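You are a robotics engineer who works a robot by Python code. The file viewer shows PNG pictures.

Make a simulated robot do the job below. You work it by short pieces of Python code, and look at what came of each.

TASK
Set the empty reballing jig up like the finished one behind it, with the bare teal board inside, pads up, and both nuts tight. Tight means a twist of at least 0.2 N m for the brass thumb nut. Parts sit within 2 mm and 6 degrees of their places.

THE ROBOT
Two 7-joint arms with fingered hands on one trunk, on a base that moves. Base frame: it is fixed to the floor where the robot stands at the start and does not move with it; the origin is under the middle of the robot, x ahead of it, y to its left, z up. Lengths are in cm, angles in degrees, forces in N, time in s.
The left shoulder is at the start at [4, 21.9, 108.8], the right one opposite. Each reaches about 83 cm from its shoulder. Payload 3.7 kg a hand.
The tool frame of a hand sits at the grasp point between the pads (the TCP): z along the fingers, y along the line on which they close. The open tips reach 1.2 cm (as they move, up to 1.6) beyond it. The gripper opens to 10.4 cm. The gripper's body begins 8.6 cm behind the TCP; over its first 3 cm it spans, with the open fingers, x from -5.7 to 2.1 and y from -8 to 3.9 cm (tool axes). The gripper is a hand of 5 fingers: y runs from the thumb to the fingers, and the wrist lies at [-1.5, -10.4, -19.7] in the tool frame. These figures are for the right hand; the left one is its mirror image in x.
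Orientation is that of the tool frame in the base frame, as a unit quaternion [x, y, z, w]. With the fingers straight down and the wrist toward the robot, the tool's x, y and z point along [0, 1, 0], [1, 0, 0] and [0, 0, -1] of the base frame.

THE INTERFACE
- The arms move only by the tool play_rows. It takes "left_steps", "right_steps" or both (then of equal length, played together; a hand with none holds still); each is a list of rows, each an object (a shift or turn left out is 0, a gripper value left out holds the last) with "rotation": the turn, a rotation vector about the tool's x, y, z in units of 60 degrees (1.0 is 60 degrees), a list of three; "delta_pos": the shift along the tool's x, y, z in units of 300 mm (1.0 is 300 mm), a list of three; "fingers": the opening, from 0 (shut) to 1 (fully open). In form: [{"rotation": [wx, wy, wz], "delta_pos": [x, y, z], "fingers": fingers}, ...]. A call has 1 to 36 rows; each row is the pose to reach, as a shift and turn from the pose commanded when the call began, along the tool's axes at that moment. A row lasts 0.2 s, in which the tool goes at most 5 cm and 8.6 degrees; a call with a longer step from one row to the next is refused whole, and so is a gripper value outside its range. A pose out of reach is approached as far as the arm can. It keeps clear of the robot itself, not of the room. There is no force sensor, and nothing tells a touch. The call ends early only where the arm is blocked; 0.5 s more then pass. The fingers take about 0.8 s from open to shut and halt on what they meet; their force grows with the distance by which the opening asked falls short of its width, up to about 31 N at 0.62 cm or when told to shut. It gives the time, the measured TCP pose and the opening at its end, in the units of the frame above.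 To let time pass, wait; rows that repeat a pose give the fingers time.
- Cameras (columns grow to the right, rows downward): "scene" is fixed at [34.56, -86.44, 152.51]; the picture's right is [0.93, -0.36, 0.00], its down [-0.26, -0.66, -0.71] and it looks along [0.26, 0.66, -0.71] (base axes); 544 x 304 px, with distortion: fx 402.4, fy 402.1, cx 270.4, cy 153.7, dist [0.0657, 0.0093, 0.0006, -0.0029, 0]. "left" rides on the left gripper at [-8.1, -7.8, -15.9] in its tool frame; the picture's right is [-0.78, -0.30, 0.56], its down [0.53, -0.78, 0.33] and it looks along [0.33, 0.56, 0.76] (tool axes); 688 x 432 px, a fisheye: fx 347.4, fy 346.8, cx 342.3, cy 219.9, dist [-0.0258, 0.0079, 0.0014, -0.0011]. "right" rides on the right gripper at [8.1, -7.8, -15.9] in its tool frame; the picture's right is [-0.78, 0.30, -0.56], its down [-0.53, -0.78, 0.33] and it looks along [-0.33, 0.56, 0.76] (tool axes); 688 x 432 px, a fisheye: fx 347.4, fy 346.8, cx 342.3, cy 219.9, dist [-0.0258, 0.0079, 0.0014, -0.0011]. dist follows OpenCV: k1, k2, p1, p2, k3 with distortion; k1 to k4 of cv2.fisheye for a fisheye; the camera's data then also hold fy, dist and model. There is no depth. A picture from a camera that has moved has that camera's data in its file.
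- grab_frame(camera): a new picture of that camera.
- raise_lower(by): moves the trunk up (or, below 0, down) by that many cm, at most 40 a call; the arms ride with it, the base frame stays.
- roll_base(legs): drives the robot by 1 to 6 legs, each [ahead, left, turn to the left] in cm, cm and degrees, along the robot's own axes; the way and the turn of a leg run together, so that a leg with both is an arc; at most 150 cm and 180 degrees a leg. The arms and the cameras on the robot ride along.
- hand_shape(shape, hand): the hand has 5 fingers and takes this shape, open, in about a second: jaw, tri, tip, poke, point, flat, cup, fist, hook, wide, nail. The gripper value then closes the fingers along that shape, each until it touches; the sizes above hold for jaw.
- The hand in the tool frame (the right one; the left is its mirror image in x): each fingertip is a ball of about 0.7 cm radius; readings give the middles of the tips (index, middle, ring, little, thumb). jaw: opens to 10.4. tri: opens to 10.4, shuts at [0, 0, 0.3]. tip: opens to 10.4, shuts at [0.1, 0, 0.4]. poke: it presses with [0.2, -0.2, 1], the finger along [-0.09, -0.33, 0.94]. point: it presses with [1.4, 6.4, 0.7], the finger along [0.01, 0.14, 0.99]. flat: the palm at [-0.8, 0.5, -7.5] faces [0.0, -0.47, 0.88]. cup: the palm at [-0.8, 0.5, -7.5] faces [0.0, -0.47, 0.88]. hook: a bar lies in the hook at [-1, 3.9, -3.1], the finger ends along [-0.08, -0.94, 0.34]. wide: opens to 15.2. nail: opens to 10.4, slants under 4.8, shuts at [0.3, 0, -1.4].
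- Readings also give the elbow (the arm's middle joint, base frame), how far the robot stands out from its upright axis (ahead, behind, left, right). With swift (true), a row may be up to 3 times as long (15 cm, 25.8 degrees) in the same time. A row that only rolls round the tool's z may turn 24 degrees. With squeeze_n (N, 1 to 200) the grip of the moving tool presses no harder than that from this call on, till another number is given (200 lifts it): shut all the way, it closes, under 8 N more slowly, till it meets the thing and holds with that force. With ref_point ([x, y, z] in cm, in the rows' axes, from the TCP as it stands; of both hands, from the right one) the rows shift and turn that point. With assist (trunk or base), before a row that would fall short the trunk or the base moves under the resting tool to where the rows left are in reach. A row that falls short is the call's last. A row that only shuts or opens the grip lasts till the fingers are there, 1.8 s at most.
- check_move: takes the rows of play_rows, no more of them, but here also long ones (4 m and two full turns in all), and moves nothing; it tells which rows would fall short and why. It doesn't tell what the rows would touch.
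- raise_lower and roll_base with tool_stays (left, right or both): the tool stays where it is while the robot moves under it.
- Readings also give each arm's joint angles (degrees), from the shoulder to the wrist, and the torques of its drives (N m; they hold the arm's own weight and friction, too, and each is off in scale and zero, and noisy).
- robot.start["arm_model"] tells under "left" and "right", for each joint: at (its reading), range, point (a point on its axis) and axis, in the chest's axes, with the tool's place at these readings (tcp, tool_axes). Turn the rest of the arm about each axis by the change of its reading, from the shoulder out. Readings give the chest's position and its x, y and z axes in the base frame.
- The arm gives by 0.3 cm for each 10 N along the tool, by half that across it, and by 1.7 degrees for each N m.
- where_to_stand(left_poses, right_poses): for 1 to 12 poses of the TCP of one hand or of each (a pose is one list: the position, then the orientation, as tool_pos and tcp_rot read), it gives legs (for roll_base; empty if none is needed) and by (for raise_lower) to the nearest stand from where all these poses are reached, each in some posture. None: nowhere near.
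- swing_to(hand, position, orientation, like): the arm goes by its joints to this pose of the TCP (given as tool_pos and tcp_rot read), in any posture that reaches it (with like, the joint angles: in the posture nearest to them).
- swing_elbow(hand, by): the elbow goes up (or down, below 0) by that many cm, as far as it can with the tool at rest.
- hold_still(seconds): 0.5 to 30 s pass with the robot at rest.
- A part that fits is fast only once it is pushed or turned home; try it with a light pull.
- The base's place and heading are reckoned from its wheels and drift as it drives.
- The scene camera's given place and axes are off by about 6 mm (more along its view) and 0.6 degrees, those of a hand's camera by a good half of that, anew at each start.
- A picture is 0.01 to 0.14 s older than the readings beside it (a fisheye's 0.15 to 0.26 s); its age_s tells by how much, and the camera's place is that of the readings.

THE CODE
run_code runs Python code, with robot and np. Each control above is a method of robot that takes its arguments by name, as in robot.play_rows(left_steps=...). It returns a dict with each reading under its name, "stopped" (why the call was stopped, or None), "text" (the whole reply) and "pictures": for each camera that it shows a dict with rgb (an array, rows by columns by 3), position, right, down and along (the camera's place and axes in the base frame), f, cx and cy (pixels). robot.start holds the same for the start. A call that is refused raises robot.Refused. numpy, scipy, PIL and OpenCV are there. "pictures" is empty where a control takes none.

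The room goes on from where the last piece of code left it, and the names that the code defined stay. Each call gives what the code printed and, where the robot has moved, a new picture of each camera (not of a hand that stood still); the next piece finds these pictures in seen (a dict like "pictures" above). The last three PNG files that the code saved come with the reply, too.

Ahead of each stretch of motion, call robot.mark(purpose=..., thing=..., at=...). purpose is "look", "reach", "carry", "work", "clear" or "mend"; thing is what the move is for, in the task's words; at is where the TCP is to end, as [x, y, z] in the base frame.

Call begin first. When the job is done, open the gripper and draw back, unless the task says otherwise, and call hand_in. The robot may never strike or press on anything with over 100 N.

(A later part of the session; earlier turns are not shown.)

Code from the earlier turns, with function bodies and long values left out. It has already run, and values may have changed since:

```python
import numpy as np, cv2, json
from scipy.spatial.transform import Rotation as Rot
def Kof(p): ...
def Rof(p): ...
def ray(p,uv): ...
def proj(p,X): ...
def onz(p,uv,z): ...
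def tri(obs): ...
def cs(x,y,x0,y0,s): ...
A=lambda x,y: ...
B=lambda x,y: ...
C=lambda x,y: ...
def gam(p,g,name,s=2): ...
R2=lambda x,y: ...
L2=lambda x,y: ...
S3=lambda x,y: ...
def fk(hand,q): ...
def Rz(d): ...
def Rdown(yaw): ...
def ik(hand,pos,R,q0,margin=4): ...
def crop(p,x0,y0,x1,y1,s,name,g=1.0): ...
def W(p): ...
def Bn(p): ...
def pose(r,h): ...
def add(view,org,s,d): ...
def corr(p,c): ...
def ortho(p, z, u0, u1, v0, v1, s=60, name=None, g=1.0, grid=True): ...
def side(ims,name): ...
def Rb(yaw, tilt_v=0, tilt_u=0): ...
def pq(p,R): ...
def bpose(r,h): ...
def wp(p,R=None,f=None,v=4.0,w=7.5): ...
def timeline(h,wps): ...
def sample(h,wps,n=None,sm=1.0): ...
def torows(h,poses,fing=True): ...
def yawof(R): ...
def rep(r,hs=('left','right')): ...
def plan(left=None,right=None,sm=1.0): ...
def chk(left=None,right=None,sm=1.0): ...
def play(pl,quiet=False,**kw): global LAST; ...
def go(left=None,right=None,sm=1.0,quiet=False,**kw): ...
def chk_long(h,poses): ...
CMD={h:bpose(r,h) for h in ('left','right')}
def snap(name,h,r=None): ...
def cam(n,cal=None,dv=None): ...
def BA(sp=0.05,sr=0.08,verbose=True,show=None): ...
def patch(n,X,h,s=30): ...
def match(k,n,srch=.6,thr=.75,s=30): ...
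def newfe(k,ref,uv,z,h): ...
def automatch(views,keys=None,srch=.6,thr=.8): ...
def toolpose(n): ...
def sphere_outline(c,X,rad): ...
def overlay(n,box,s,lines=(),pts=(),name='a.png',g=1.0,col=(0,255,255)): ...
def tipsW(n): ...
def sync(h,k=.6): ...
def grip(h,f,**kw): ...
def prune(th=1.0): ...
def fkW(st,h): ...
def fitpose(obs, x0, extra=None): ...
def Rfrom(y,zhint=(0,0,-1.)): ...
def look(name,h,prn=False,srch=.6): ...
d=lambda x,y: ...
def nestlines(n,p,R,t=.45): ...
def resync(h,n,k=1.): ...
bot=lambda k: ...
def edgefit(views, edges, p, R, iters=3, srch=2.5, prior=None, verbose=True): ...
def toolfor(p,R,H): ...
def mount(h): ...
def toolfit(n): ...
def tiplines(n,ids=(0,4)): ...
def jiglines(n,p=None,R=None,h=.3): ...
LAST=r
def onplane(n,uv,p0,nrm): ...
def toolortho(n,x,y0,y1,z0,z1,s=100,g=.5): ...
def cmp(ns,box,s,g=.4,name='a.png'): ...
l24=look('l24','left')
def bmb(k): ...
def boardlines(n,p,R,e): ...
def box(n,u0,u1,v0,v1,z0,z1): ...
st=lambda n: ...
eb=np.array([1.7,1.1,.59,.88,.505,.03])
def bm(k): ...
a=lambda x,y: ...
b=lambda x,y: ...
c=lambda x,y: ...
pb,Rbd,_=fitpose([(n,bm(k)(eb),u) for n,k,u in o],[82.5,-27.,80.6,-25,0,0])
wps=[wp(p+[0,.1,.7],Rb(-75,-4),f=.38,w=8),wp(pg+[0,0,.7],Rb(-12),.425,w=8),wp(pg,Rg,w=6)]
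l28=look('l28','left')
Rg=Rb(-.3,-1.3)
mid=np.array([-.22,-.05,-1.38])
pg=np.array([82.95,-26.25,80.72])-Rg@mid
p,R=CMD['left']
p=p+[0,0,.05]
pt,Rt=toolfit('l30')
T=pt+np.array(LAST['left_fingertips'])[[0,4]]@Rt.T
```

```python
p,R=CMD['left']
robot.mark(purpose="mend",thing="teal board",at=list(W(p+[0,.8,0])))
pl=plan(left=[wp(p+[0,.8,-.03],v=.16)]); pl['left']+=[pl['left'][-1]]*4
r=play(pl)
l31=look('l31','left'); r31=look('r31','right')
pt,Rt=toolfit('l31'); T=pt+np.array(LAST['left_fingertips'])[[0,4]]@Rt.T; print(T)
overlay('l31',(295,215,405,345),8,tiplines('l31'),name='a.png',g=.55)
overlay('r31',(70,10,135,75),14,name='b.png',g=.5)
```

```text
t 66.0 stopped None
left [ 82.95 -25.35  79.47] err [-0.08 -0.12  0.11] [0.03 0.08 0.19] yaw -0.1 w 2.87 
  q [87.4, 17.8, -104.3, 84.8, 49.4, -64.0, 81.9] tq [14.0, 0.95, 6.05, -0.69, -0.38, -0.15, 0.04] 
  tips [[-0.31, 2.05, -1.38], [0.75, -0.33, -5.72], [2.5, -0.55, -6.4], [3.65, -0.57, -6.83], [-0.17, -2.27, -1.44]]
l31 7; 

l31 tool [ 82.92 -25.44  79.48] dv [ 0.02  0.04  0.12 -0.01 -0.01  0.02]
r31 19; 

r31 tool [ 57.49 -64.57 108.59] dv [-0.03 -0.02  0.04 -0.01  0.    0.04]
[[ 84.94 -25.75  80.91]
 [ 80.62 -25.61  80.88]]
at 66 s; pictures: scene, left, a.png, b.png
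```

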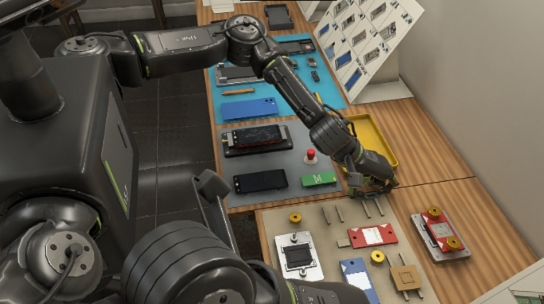

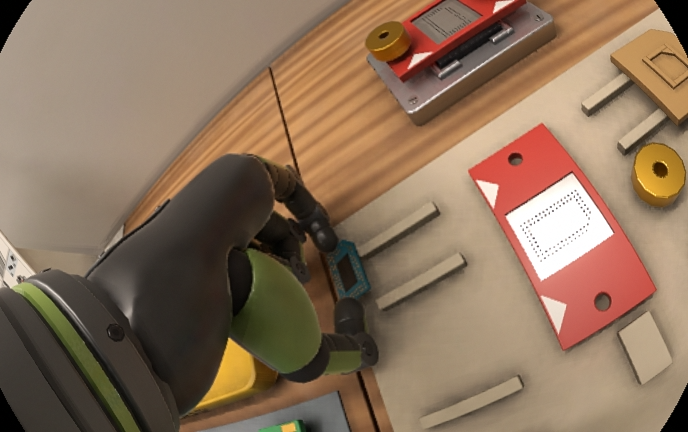

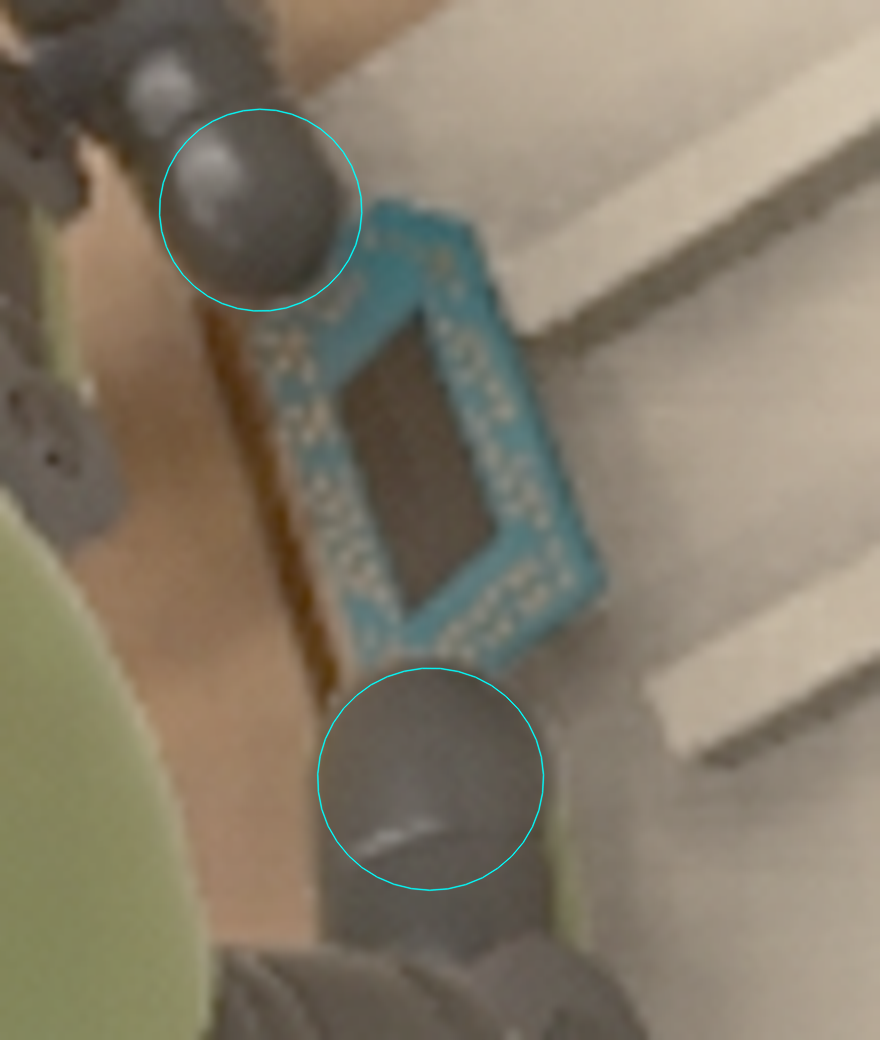

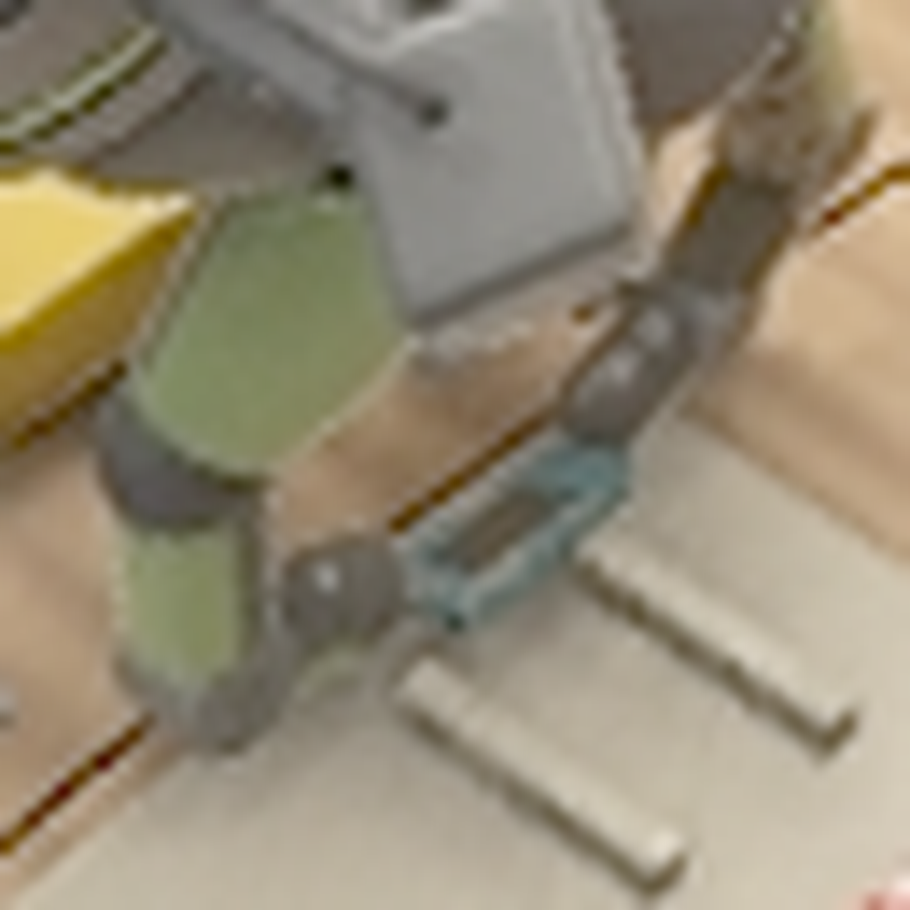

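```python
a=lambda x,y:cs(x,y,295,215,8); b=lambda x,y:cs(x,y,70,10,14)
o=[('l31','NR',a(595,585)),('l31','C2',a(465,222)),('l31','C1',a(378,198)),('l31','FL',a(250,325)),('l31','cFR',a(422,302)),('l31','cNR',a(503,532)),('l31','cNL',a(405,622)),('l31','cFL',a(330,392)),
('r31','NR',b(458,618)),('r31','C2',b(628,488)),('r31','C1',b(622,450))]
pb,Rbd,_=fitpose([(n,bm(k)(eb),u) for n,k,u in o],[82.8,-26.,80.4,-20,0,0])
pt,Rt=toolfit('l31'); tp=np.array(LAST['left_fingertips'])[[0,4]]
for k in ('FL','C1','C2','NR','NL'): print(k,pb+Rbd@bm(k)(eb),'tool',Rt.T@(pb+Rbd@bm(k)(eb)-pt))
print('tips in board frame',(pt+tp@Rt.T-pb)@Rbd, 'tool',tp)
overlay('l31',(295,215,405,345),8,boardlines('l31',pb,Rbd,eb)+box('l31',82.97,83.47,-27.2,-31.8,80.03,80.83),name='a.png',g=.55)
```

```text
pose [ 82.7  -26.23  80.86 -17.23   0.83   0.45] res 0.9 0.5
FL [ 84.39 -25.17  80.51] tool [ 0.28  1.5  -0.99]
C1 [ 84.41 -26.7   80.98] tool [-1.26  1.52 -1.46]
C2 [ 83.82 -27.27  81.17] tool [-1.83  0.94 -1.66]
NR [ 81.01 -27.29  81.21] tool [-1.84 -1.87 -1.76]
NL [ 80.99 -25.19  80.56] tool [ 0.26 -1.9  -1.12]
tips in board frame [[ 2.24  0.42  0.22]
 [-2.08  0.6   0.17]] tool [[-0.31  2.05 -1.38]
 [-0.17 -2.27 -1.44]]
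at 66 s; pictures: a.png
```

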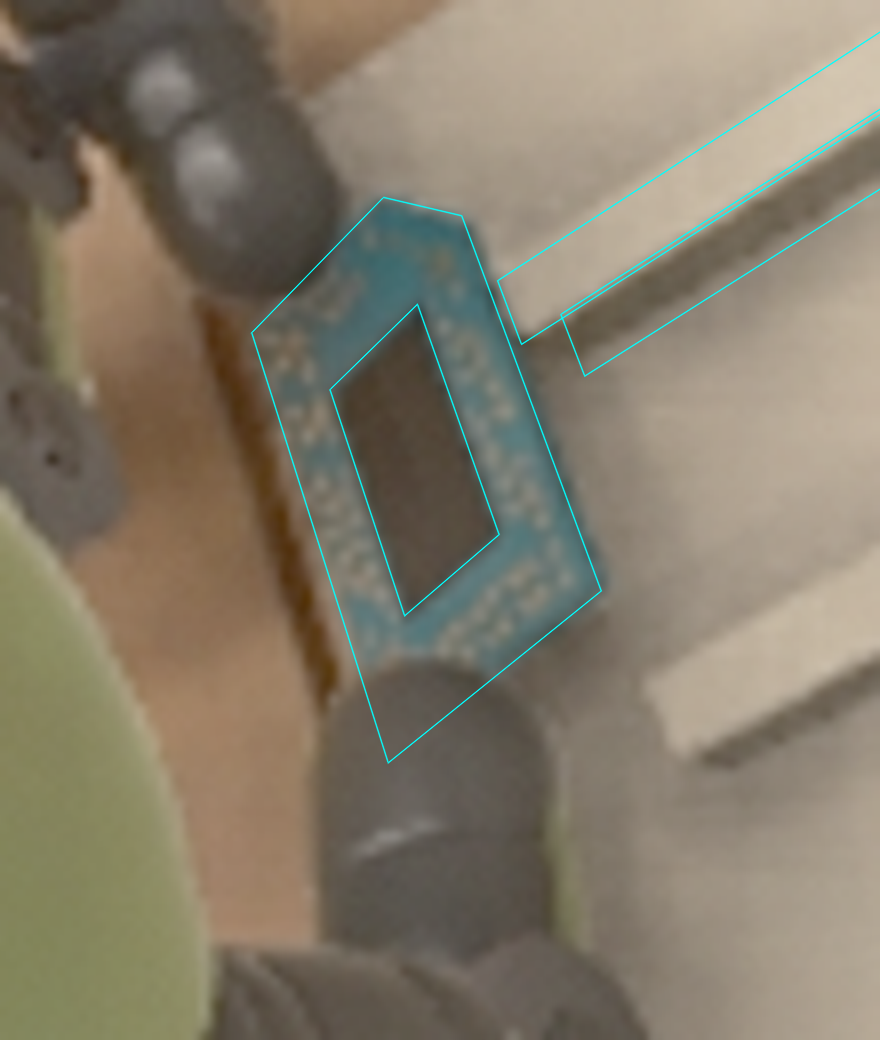

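```python
p,R=CMD['left']
robot.mark(purpose="mend",thing="teal board",at=list(W(p+[0,.35,0])))
p=p+[0,.35,.05]
pl=plan(left=[wp(p,v=.18)]); pl['left']+=[(p,R,0.),(p,R,.425),(p,R,.425)]
r=play(pl)
l32=look('l32','left'); r32=look('r32','right')
pt,Rt=toolfit('l32'); T=pt+np.array(LAST['left_fingertips'])[[0,4]]@Rt.T; print(T)
overlay('l32',(295,215,405,345),8,name='a.png',g=.55)
overlay('r32',(70,10,135,75),14,name='b.png',g=.5)
```

```text
t 68.3 stopped None
left [ 82.94 -24.76  79.28] err [-0.09  0.12 -0.13] [0.08 0.33 0.35] yaw 0.0 w 4.51 
  q [87.4, 18.6, -104.4, 85.3, 49.6, -64.0, 81.5] tq [15.23, 0.26, 7.33, -0.55, -0.82, 0.6, 0.19] 
  tips [[-0.23, 2.97, -1.44], [0.92, -0.36, -4.7], [2.45, -0.57, -5.68], [3.77, -0.75, -6.32], [-0.07, -3.11, -1.56]]
l32 7; 

l32 tool [ 82.85 -24.85  79.41] dv [ 0.03 -0.06  0.05  0.04  0.    0.02]
r32 18; 

r32 tool [ 57.51 -64.54 108.54] dv [-0.01  0.05 -0.02 -0.03 -0.03 -0.05]
[[ 85.8  -25.08  80.9 ]
 [ 79.71 -24.93  80.92]]
at 68 s; pictures: scene, left, a.png, b.png
```

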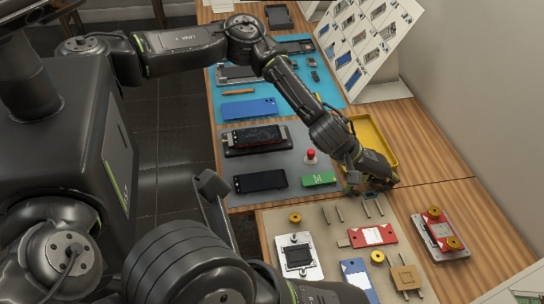

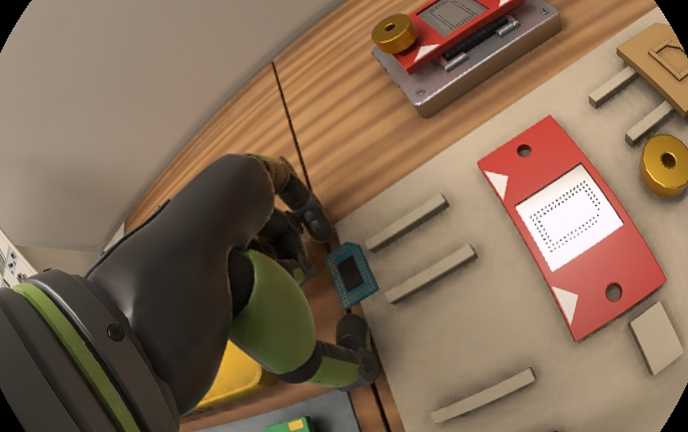

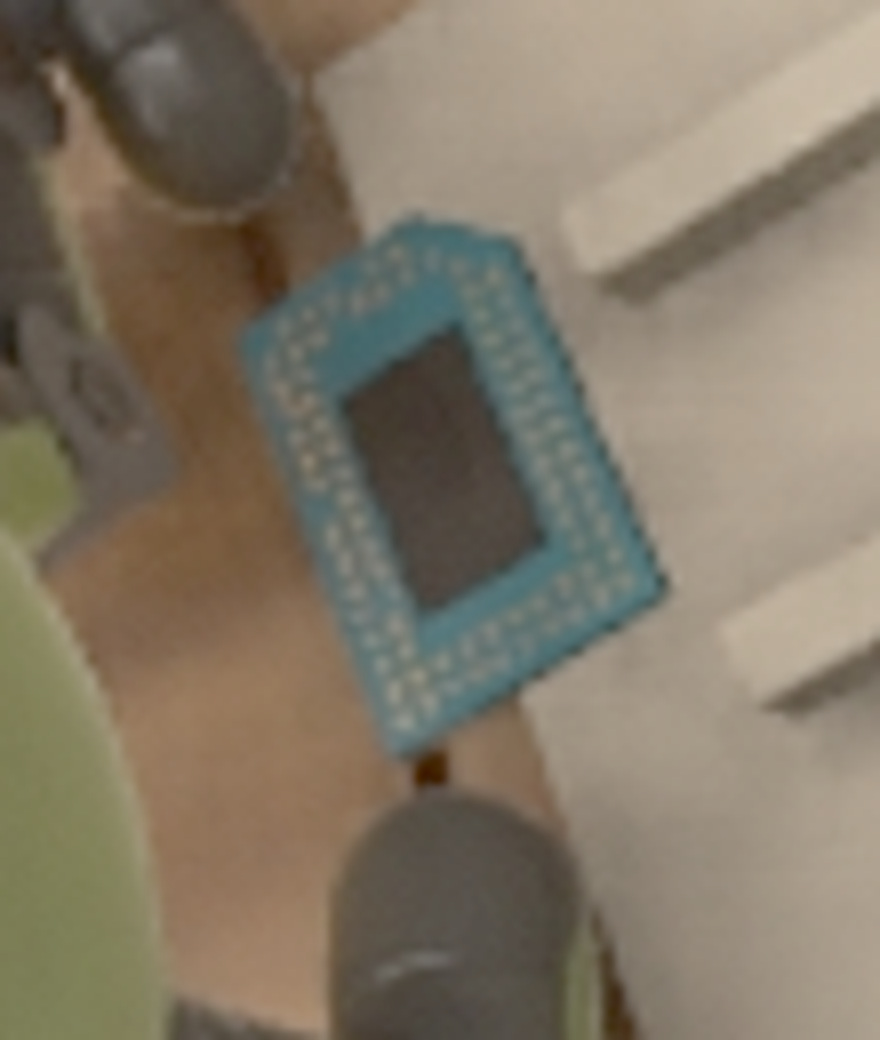

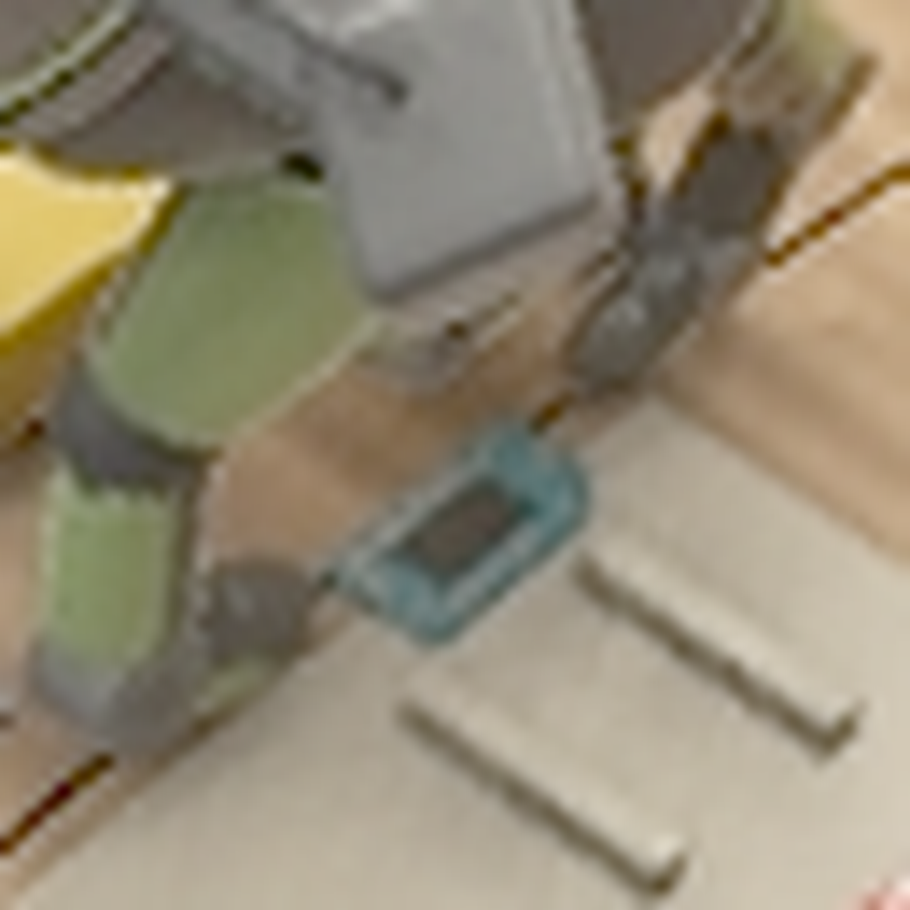

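```python
a=lambda x,y:cs(x,y,295,215,8); b=lambda x,y:cs(x,y,70,10,14)
o=[('l32','NR',a(662,585)),('l32','C2',a(515,240)),('l32','C1',a(412,215)),('l32','FL',a(238,340)),('l32','NL',a(395,755)),('l32','cFR',a(458,318)),('l32','cNR',a(550,545)),('l32','cNL',a(422,620)),('l32','cFL',a(335,398)),
('r32','NR',b(436,640)),('r32','NL',b(328,575)),('r32','FL',b(510,422))]
pb,Rbd,_=fitpose([(n,bm(k)(eb),u) for n,k,u in o],[82.8,-25.4,80.2,0,0,0],extra=lambda x:[(x[2]-80.18)/.08])
pt,Rt=toolfit('l32'); tp=np.array(LAST['left_fingertips'])[[0,4]]
for k in ('FL','C1','C2','NR','NL'): print(k,pb+Rbd@bm(k)(eb))
print('tips in board frame',(pt+tp@Rt.T-pb)@Rbd)
ortho(cam('l32'),80.05,78.5,87,-29,-22,120,name='a.png',g=.6)
crop(l24,380,215,500,335,8,'b.png',.6)
```

```text
pose [ 82.82 -25.51  80.19   0.86  -0.16   2.42] res 1.17 0.51
FL [ 84.47 -24.34  80.21]
C1 [ 84.54 -25.95  80.19]
C2 [ 83.98 -26.56  80.18]
NR [ 81.17 -26.68  80.17]
NL [ 81.08 -24.49  80.2 ]
tips in board frame [[ 2.99  0.32  0.69]
 [-3.08  0.73  0.73]]
at 68 s; pictures: a.png, b.png
```

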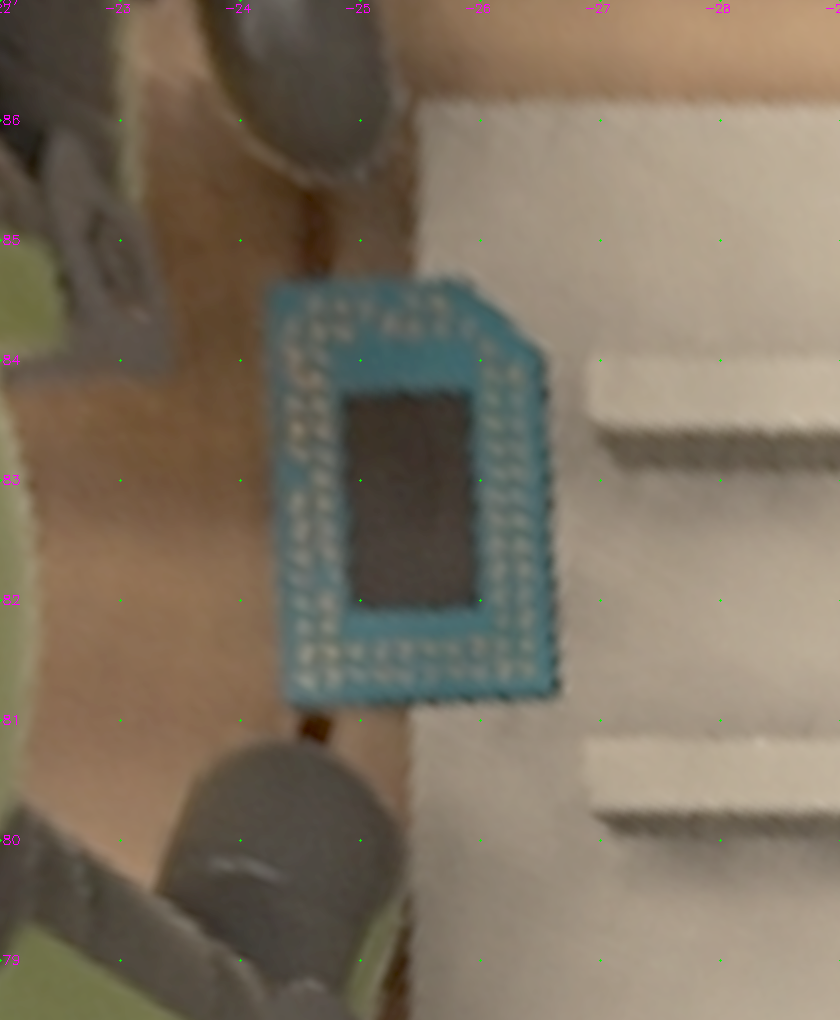

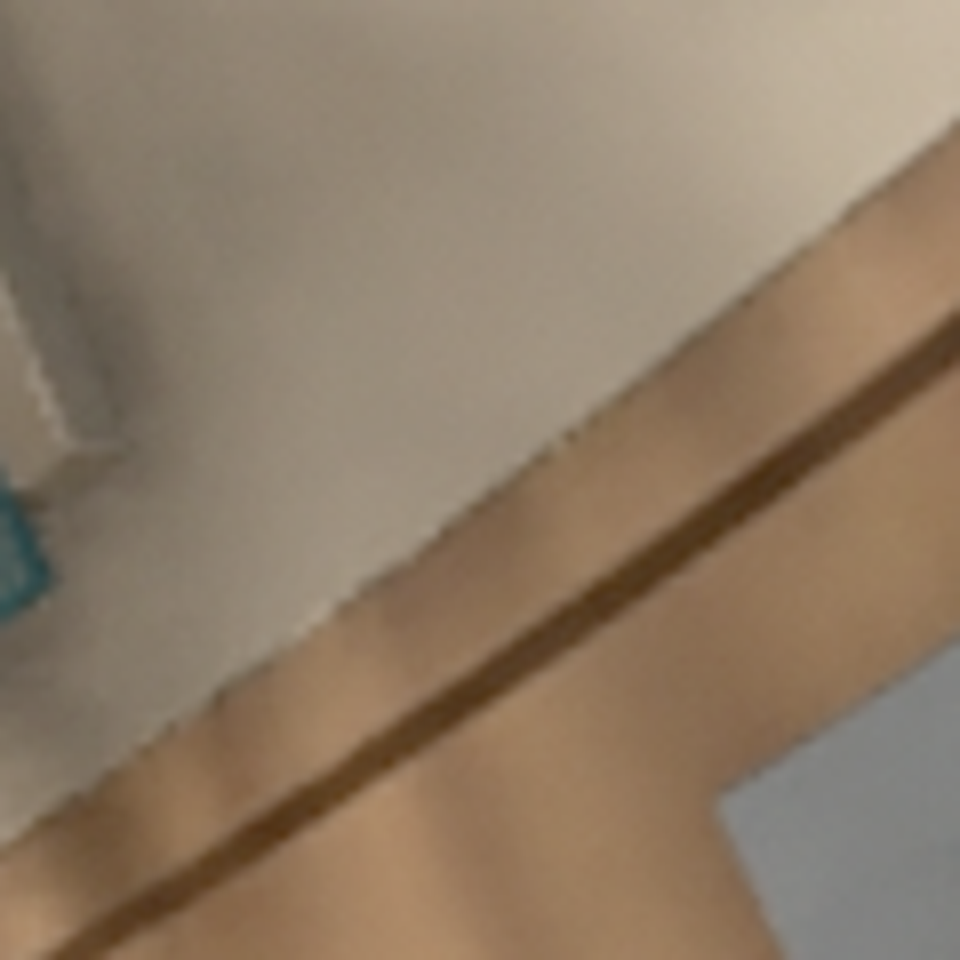

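```python
resync('left','l32',.7)
Rg=Rb(2.2,-1.0); mid=np.array([-.2,-.08,-1.42])
pg=np.array([82.82,-25.53,80.68])-Rg@mid; print(pg)
robot.mark(purpose="reach",thing="teal board",at=list(W(pg)))
p,R=CMD['left']
pl=plan(left=[wp(p+[0,-.1,.45],v=.45),wp(pg+[0,0,.6],Rg,v=.5),wp(pg,v=.35)]); pl['left']+=[(pg,Rg,.425)]+[(pg,Rg,0.)]*5
r=play(pl,squeeze_n=5)
l33=look('l33','left'); r33=look('r33','right')
pt,Rt=toolfit('l33'); T=pt+np.array(LAST['left_fingertips'])[[0,4]]@Rt.T; print(T,(T-pb)@Rbd)
overlay('l33',(295,215,405,345),8,boardlines('l33',pb,Rbd,eb)+tiplines('l33'),name='a.png',g=.55)
overlay('r33',(70,10,135,75),14,name='b.png',g=.5)
```

```text
[ 82.92 -25.33  79.26]
t 71.2 stopped None
left [ 82.85 -25.29  79.51] err [-0.07  0.04  0.25] [ 0.06 -0.22 -0.04] yaw 2.2 w 2.82 
  q [87.2, 17.2, -103.9, 84.5, 49.2, -65.9, 83.6] tq [13.78, 0.97, 5.6, -1.39, -0.6, 0.17, 0.03] 
  tips [[-0.24, 2.1, -1.37], [0.84, -0.43, -5.32], [2.48, -0.68, -5.99], [3.56, -0.86, -6.61], [-0.2, -2.42, -1.48]]
l33 8; 

l33 tool [ 82.82 -25.43  79.55] dv [ 0.05  0.01  0.06  0.   -0.   -0.03]
r33 19; 

r33 tool [ 57.41 -64.52 108.59] dv [ 0.06  0.03  0.06  0.    0.07 -0.05]
[[ 84.9  -25.59  80.96]
 [ 80.38 -25.72  80.98]] [[ 2.07 -0.15  0.77]
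 [-2.45 -0.09  0.8 ]]
at 71 s; pictures: scene, left, a.png, b.png
```

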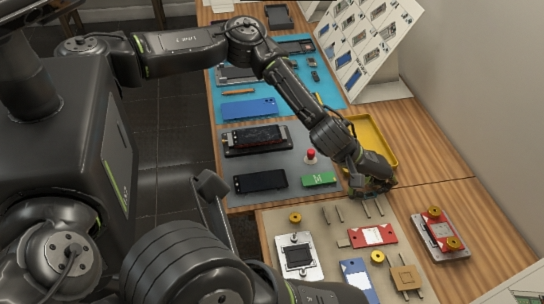

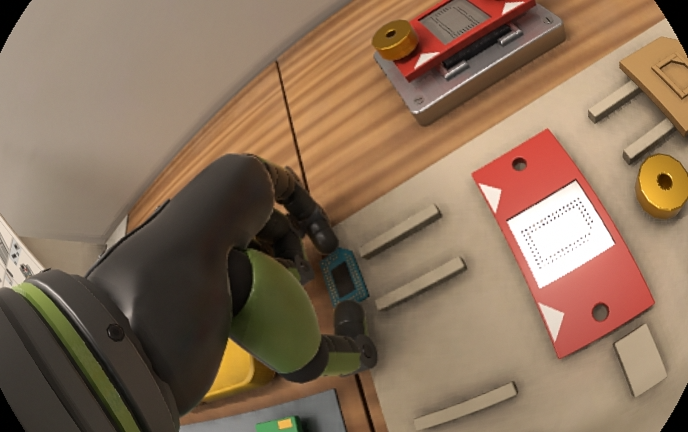

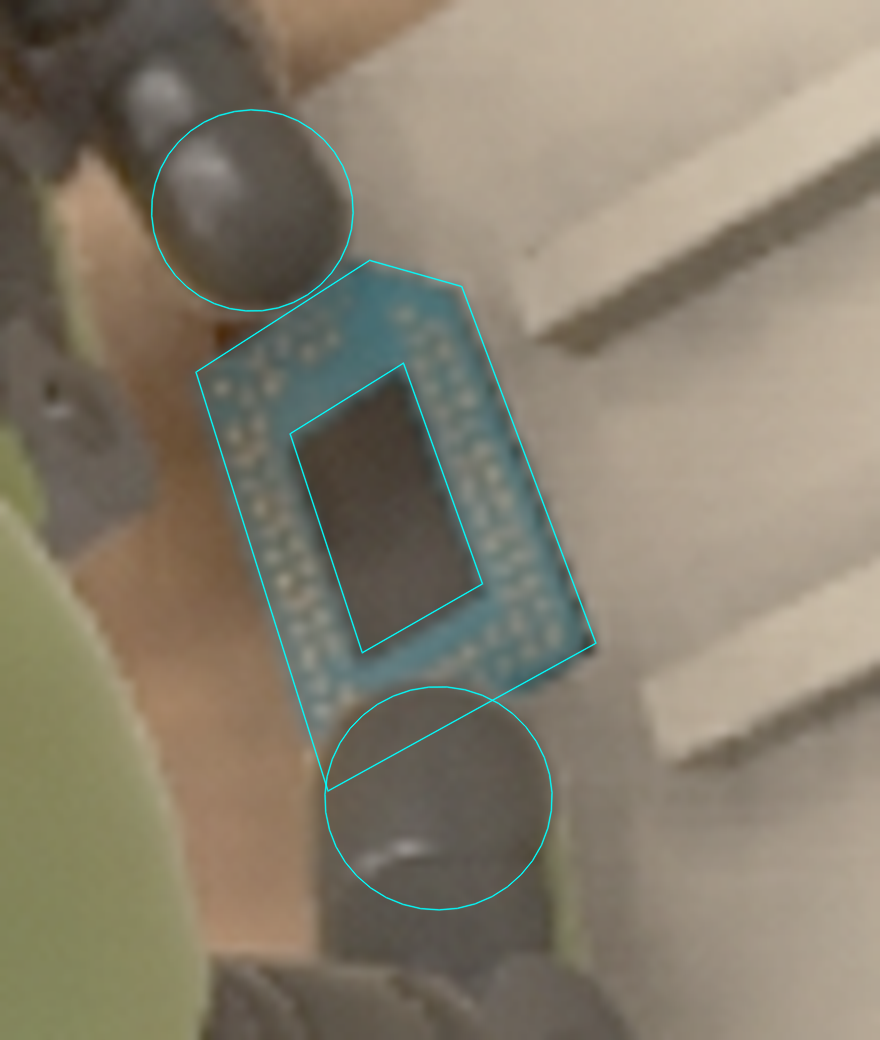

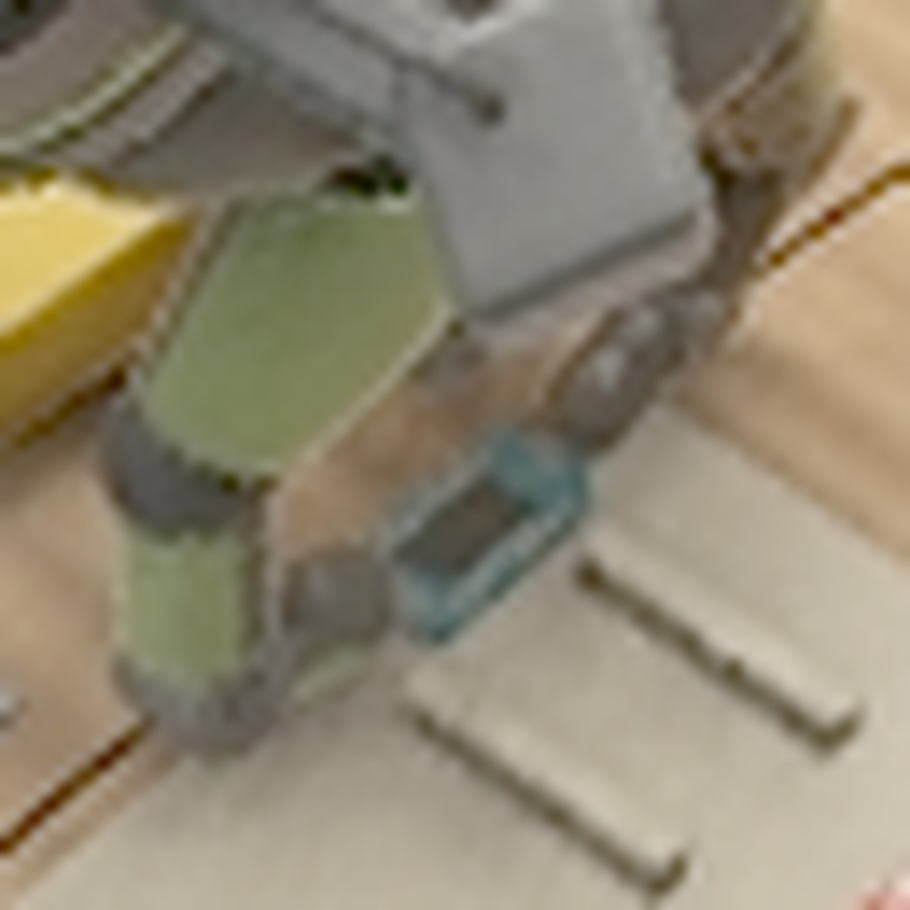

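```python
p,R=CMD['left']; p=p+[0,0,.14]
r=play({'left':[(p,R,0.)]*5})
l34=look('l34','left')
pt,Rt=toolfit('l34'); T=pt+np.array(LAST['left_fingertips'])[[0,4]]@Rt.T; print(T,(T-pb)@Rbd)
side([overlay(n,(300,220,390,335),9,name=None,g=.5) for n in ('l33','l34')],'a.png')
```

```text
t 72.3 stopped None
left [ 82.88 -25.32  79.52] err [-0.04  0.01  0.12] [ 0.2  -0.04 -0.04] yaw 2.2 w 2.82 
  q [87.2, 17.1, -103.8, 84.4, 49.4, -66.0, 83.5] tq [14.15, 0.15, 6.43, -1.21, -0.66, 0.23, 0.08] 
  tips [[-0.24, 2.1, -1.37], [0.75, -0.23, -5.66], [2.47, -0.61, -6.29], [3.68, -0.6, -6.93], [-0.07, -2.43, -1.44]]
l34 8; 

l34 tool [ 82.85 -25.44  79.57] dv [ 0.04  0.02  0.06  0.    0.   -0.01]
[[ 84.93 -25.6   80.98]
 [ 80.4  -25.61  80.97]] [[ 2.1  -0.17  0.78]
 [-2.42  0.02  0.78]]
at 72 s; pictures: scene, a.png
```

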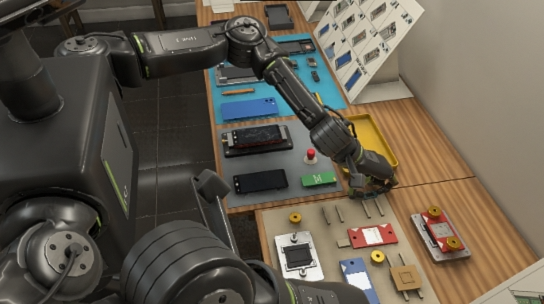

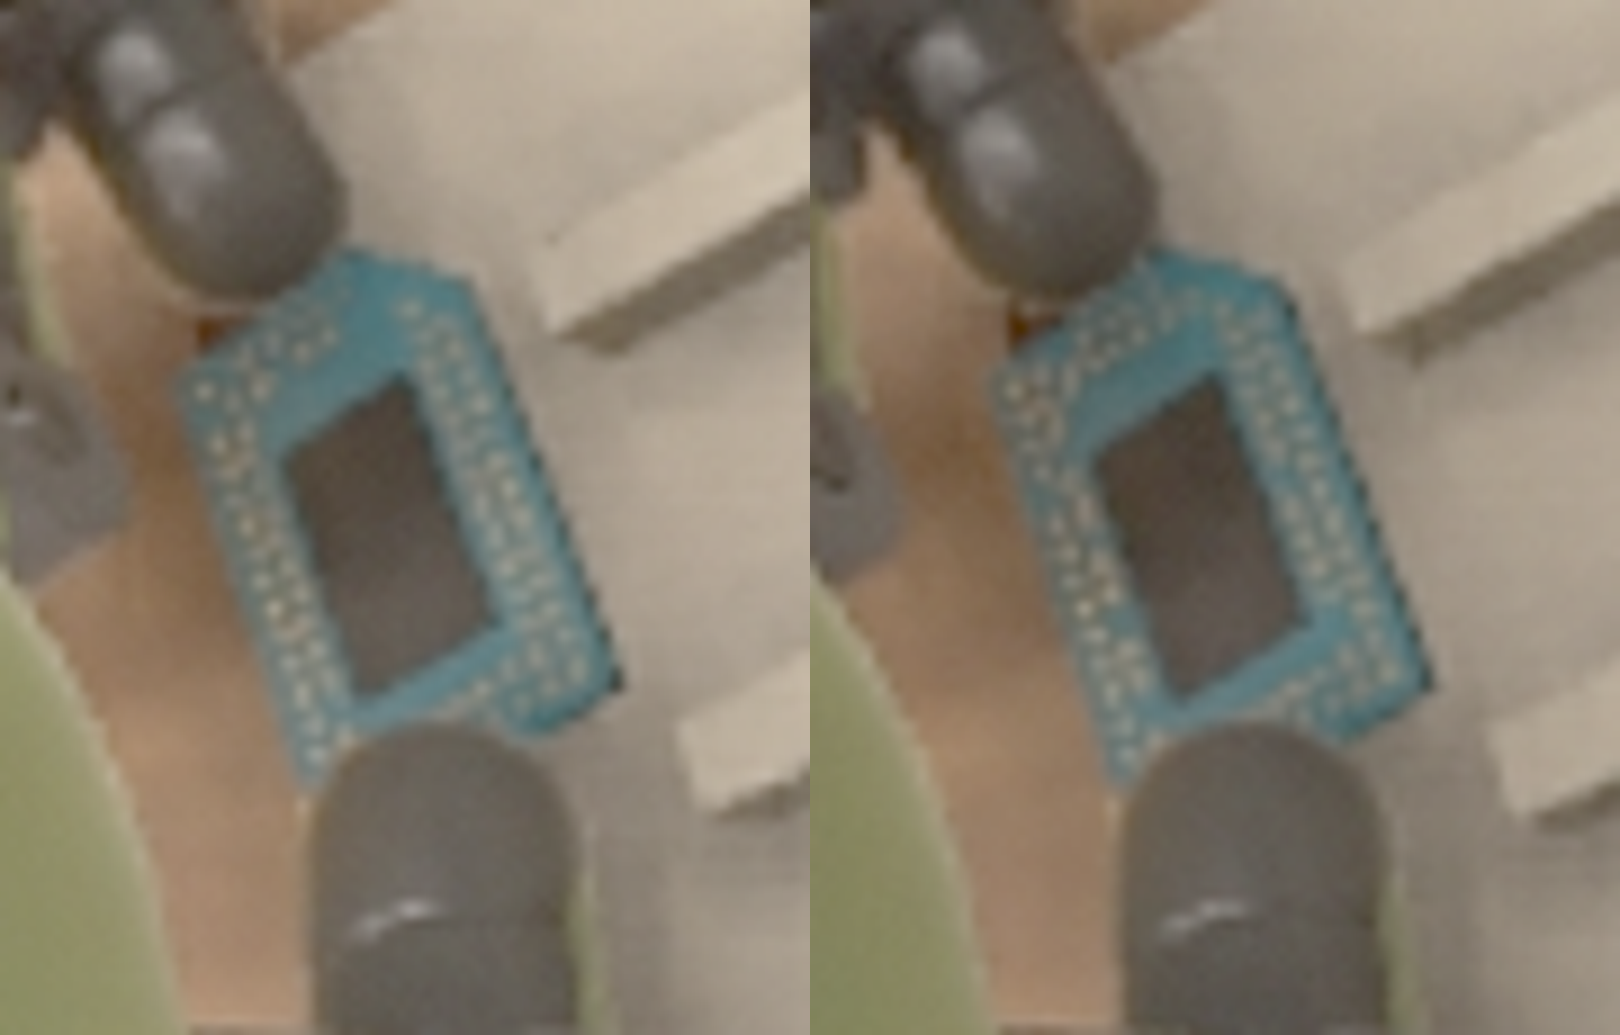

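```python
p,R=CMD['left']
robot.mark(purpose="carry",thing="teal board",at=list(W(p+[0,0,1.2])))
r=go(left=[wp(p+[0,0,.4],v=.2),wp(p+[0,0,1.2],v=.5)])
l35=look('l35','left')
side([overlay(n,(300,220,390,335),9,name=None,g=.5) for n in ('l34','l35')],'a.png')
```

```text
t 73.7 stopped None
left [ 83.03 -25.28  80.53] err [ 0.11  0.05 -0.07] [ 0.2  -0.04  0.13] yaw 2.3 w 2.8 
  q [88.1, 17.4, -103.1, 85.0, 50.2, -67.0, 82.9] tq [16.19, 0.27, 7.51, -0.77, -0.64, 0.14, 0.03] 
  tips [[-0.24, 2.1, -1.37], [0.75, -0.23, -5.66], [2.47, -0.61, -6.29], [3.68, -0.6, -6.93], [-0.18, -2.45, -1.3]]
l35 8; 

l35 tool [ 82.94 -25.37  80.46] dv [ 0.05  0.07  0.12 -0.05 -0.01 -0.  ]
at 74 s; pictures: scene, left, a.png
```

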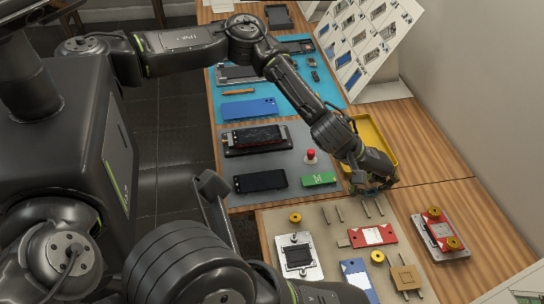

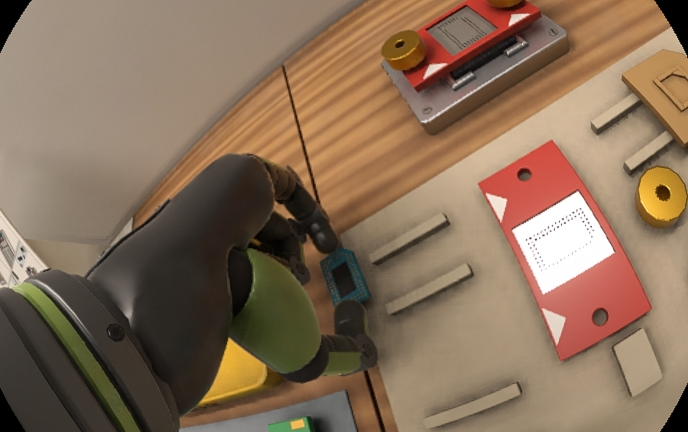

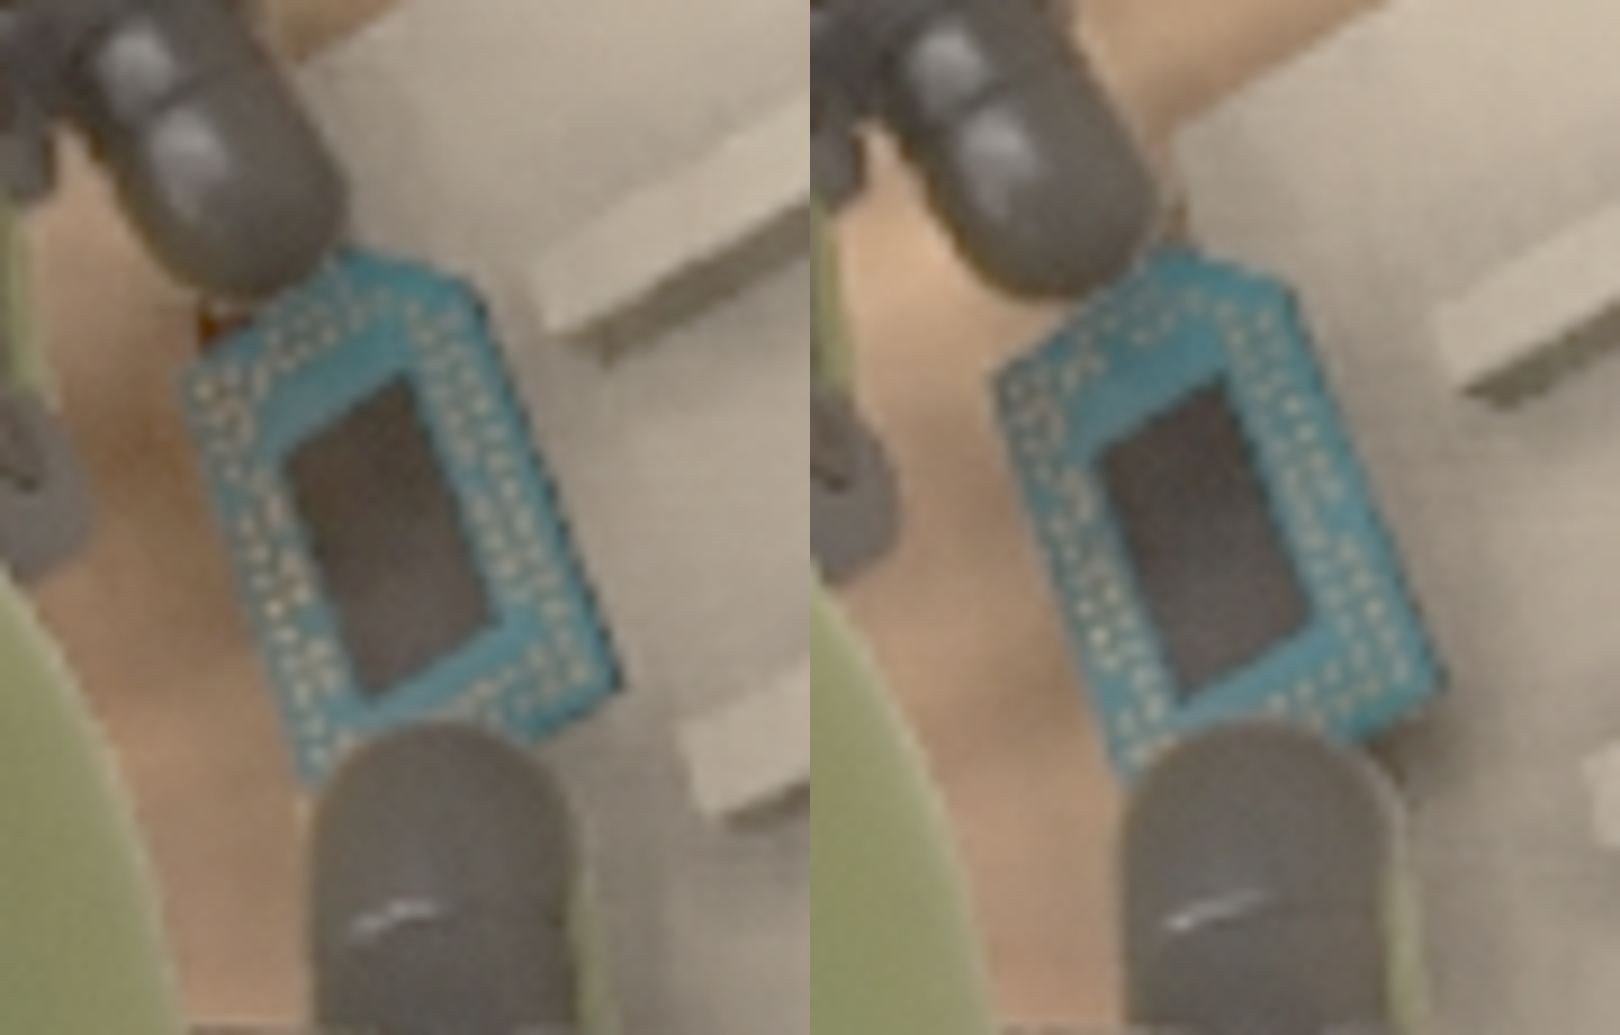

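```python
pt,Rt=toolfit('l34'); HB=(Rt.T@(pb+[-.03,0,0]-pt),Rt.T@Rbd); print(HB[0],Rot.from_matrix(Rbd).as_euler('xyz',degrees=True))
resync('left','l35',.7)
pg,Rg=toolfor(np.array([62.72,-38.5,82.9]),Rz(-.4)@Rot.from_euler('xy',[.86,-.16],degrees=True).as_matrix(),HB); print(pg,yawof(Rg))
robot.mark(purpose="carry",thing="teal board",at=list(W(pg)))
p,R=CMD['left']
wps=[wp(p+[-1,-.6,2.8],v=1.4),wp(pg+[2.5,1.2,2.2],Rg,v=3.2),wp(pg+[0,0,1.3],v=1.5),wp(pg,v=.7)]
chk(left=wps,sm=2)
r=go(left=wps,sm=2)
l36=look('l36','left'); r36=look('r36','right')
pt,Rt=toolfit('l36'); pb,Rbd=pt+Rt@HB[0],Rt@HB[1]; print(pb,Rot.from_matrix(Rbd).as_euler('xyz',degrees=True))
overlay('l36',(300,220,430,345),8,boardlines('l36',pb,Rbd,eb),name='a.png',g=.45)
overlay('r36',(35,135,105,205),14,boardlines('r36',pb,Rbd,eb),name='b.png',g=.5)
```

```text
[-0.06 -0.05 -0.61] [ 0.86 -0.17  2.42]
[ 62.78 -38.44  82.29] -0.6339018152413849
15 rows: every row is in reach
left fingertips at the last pose, as now bent (base frame): [[56.6, -49.9, 83.6], [54.3, -48.4, 87.9], [54.4, -46.7, 88.5], [54.6, -45.5, 89.1], [52.2, -49.0, 83.6]]
t 76.8 stopped None
left [ 62.67 -38.32  82.39] err [-0.11  0.12  0.1 ] [ 0.23 -0.07 -0.12] yaw -0.8 w 2.73 
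  q [88.8, -1.4, -101.5, 108.9, 49.6, -93.9, 112.0] tq [11.85, -0.05, 6.95, -0.72, -0.83, -0.15, 0.1] 
  tips [[-0.28, 2.13, -1.29], [0.75, -0.23, -5.66], [2.49, -0.51, -6.4], [3.68, -0.6, -6.93], [-0.16, -2.27, -1.54]]
l36 14; 

l36 tool [ 62.63 -38.43  82.34] dv [-0.   -0.02 -0.1   0.06  0.01 -0.01]
r36 18; 

r36 tool [ 57.44 -64.58 108.51] dv [ 0.02 -0.02  0.01 -0.02  0.02  0.04]
[ 62.57 -38.49  82.95] [ 1.11 -0.23 -0.57]
at 77 s; pictures: scene, left, a.png, b.png
```

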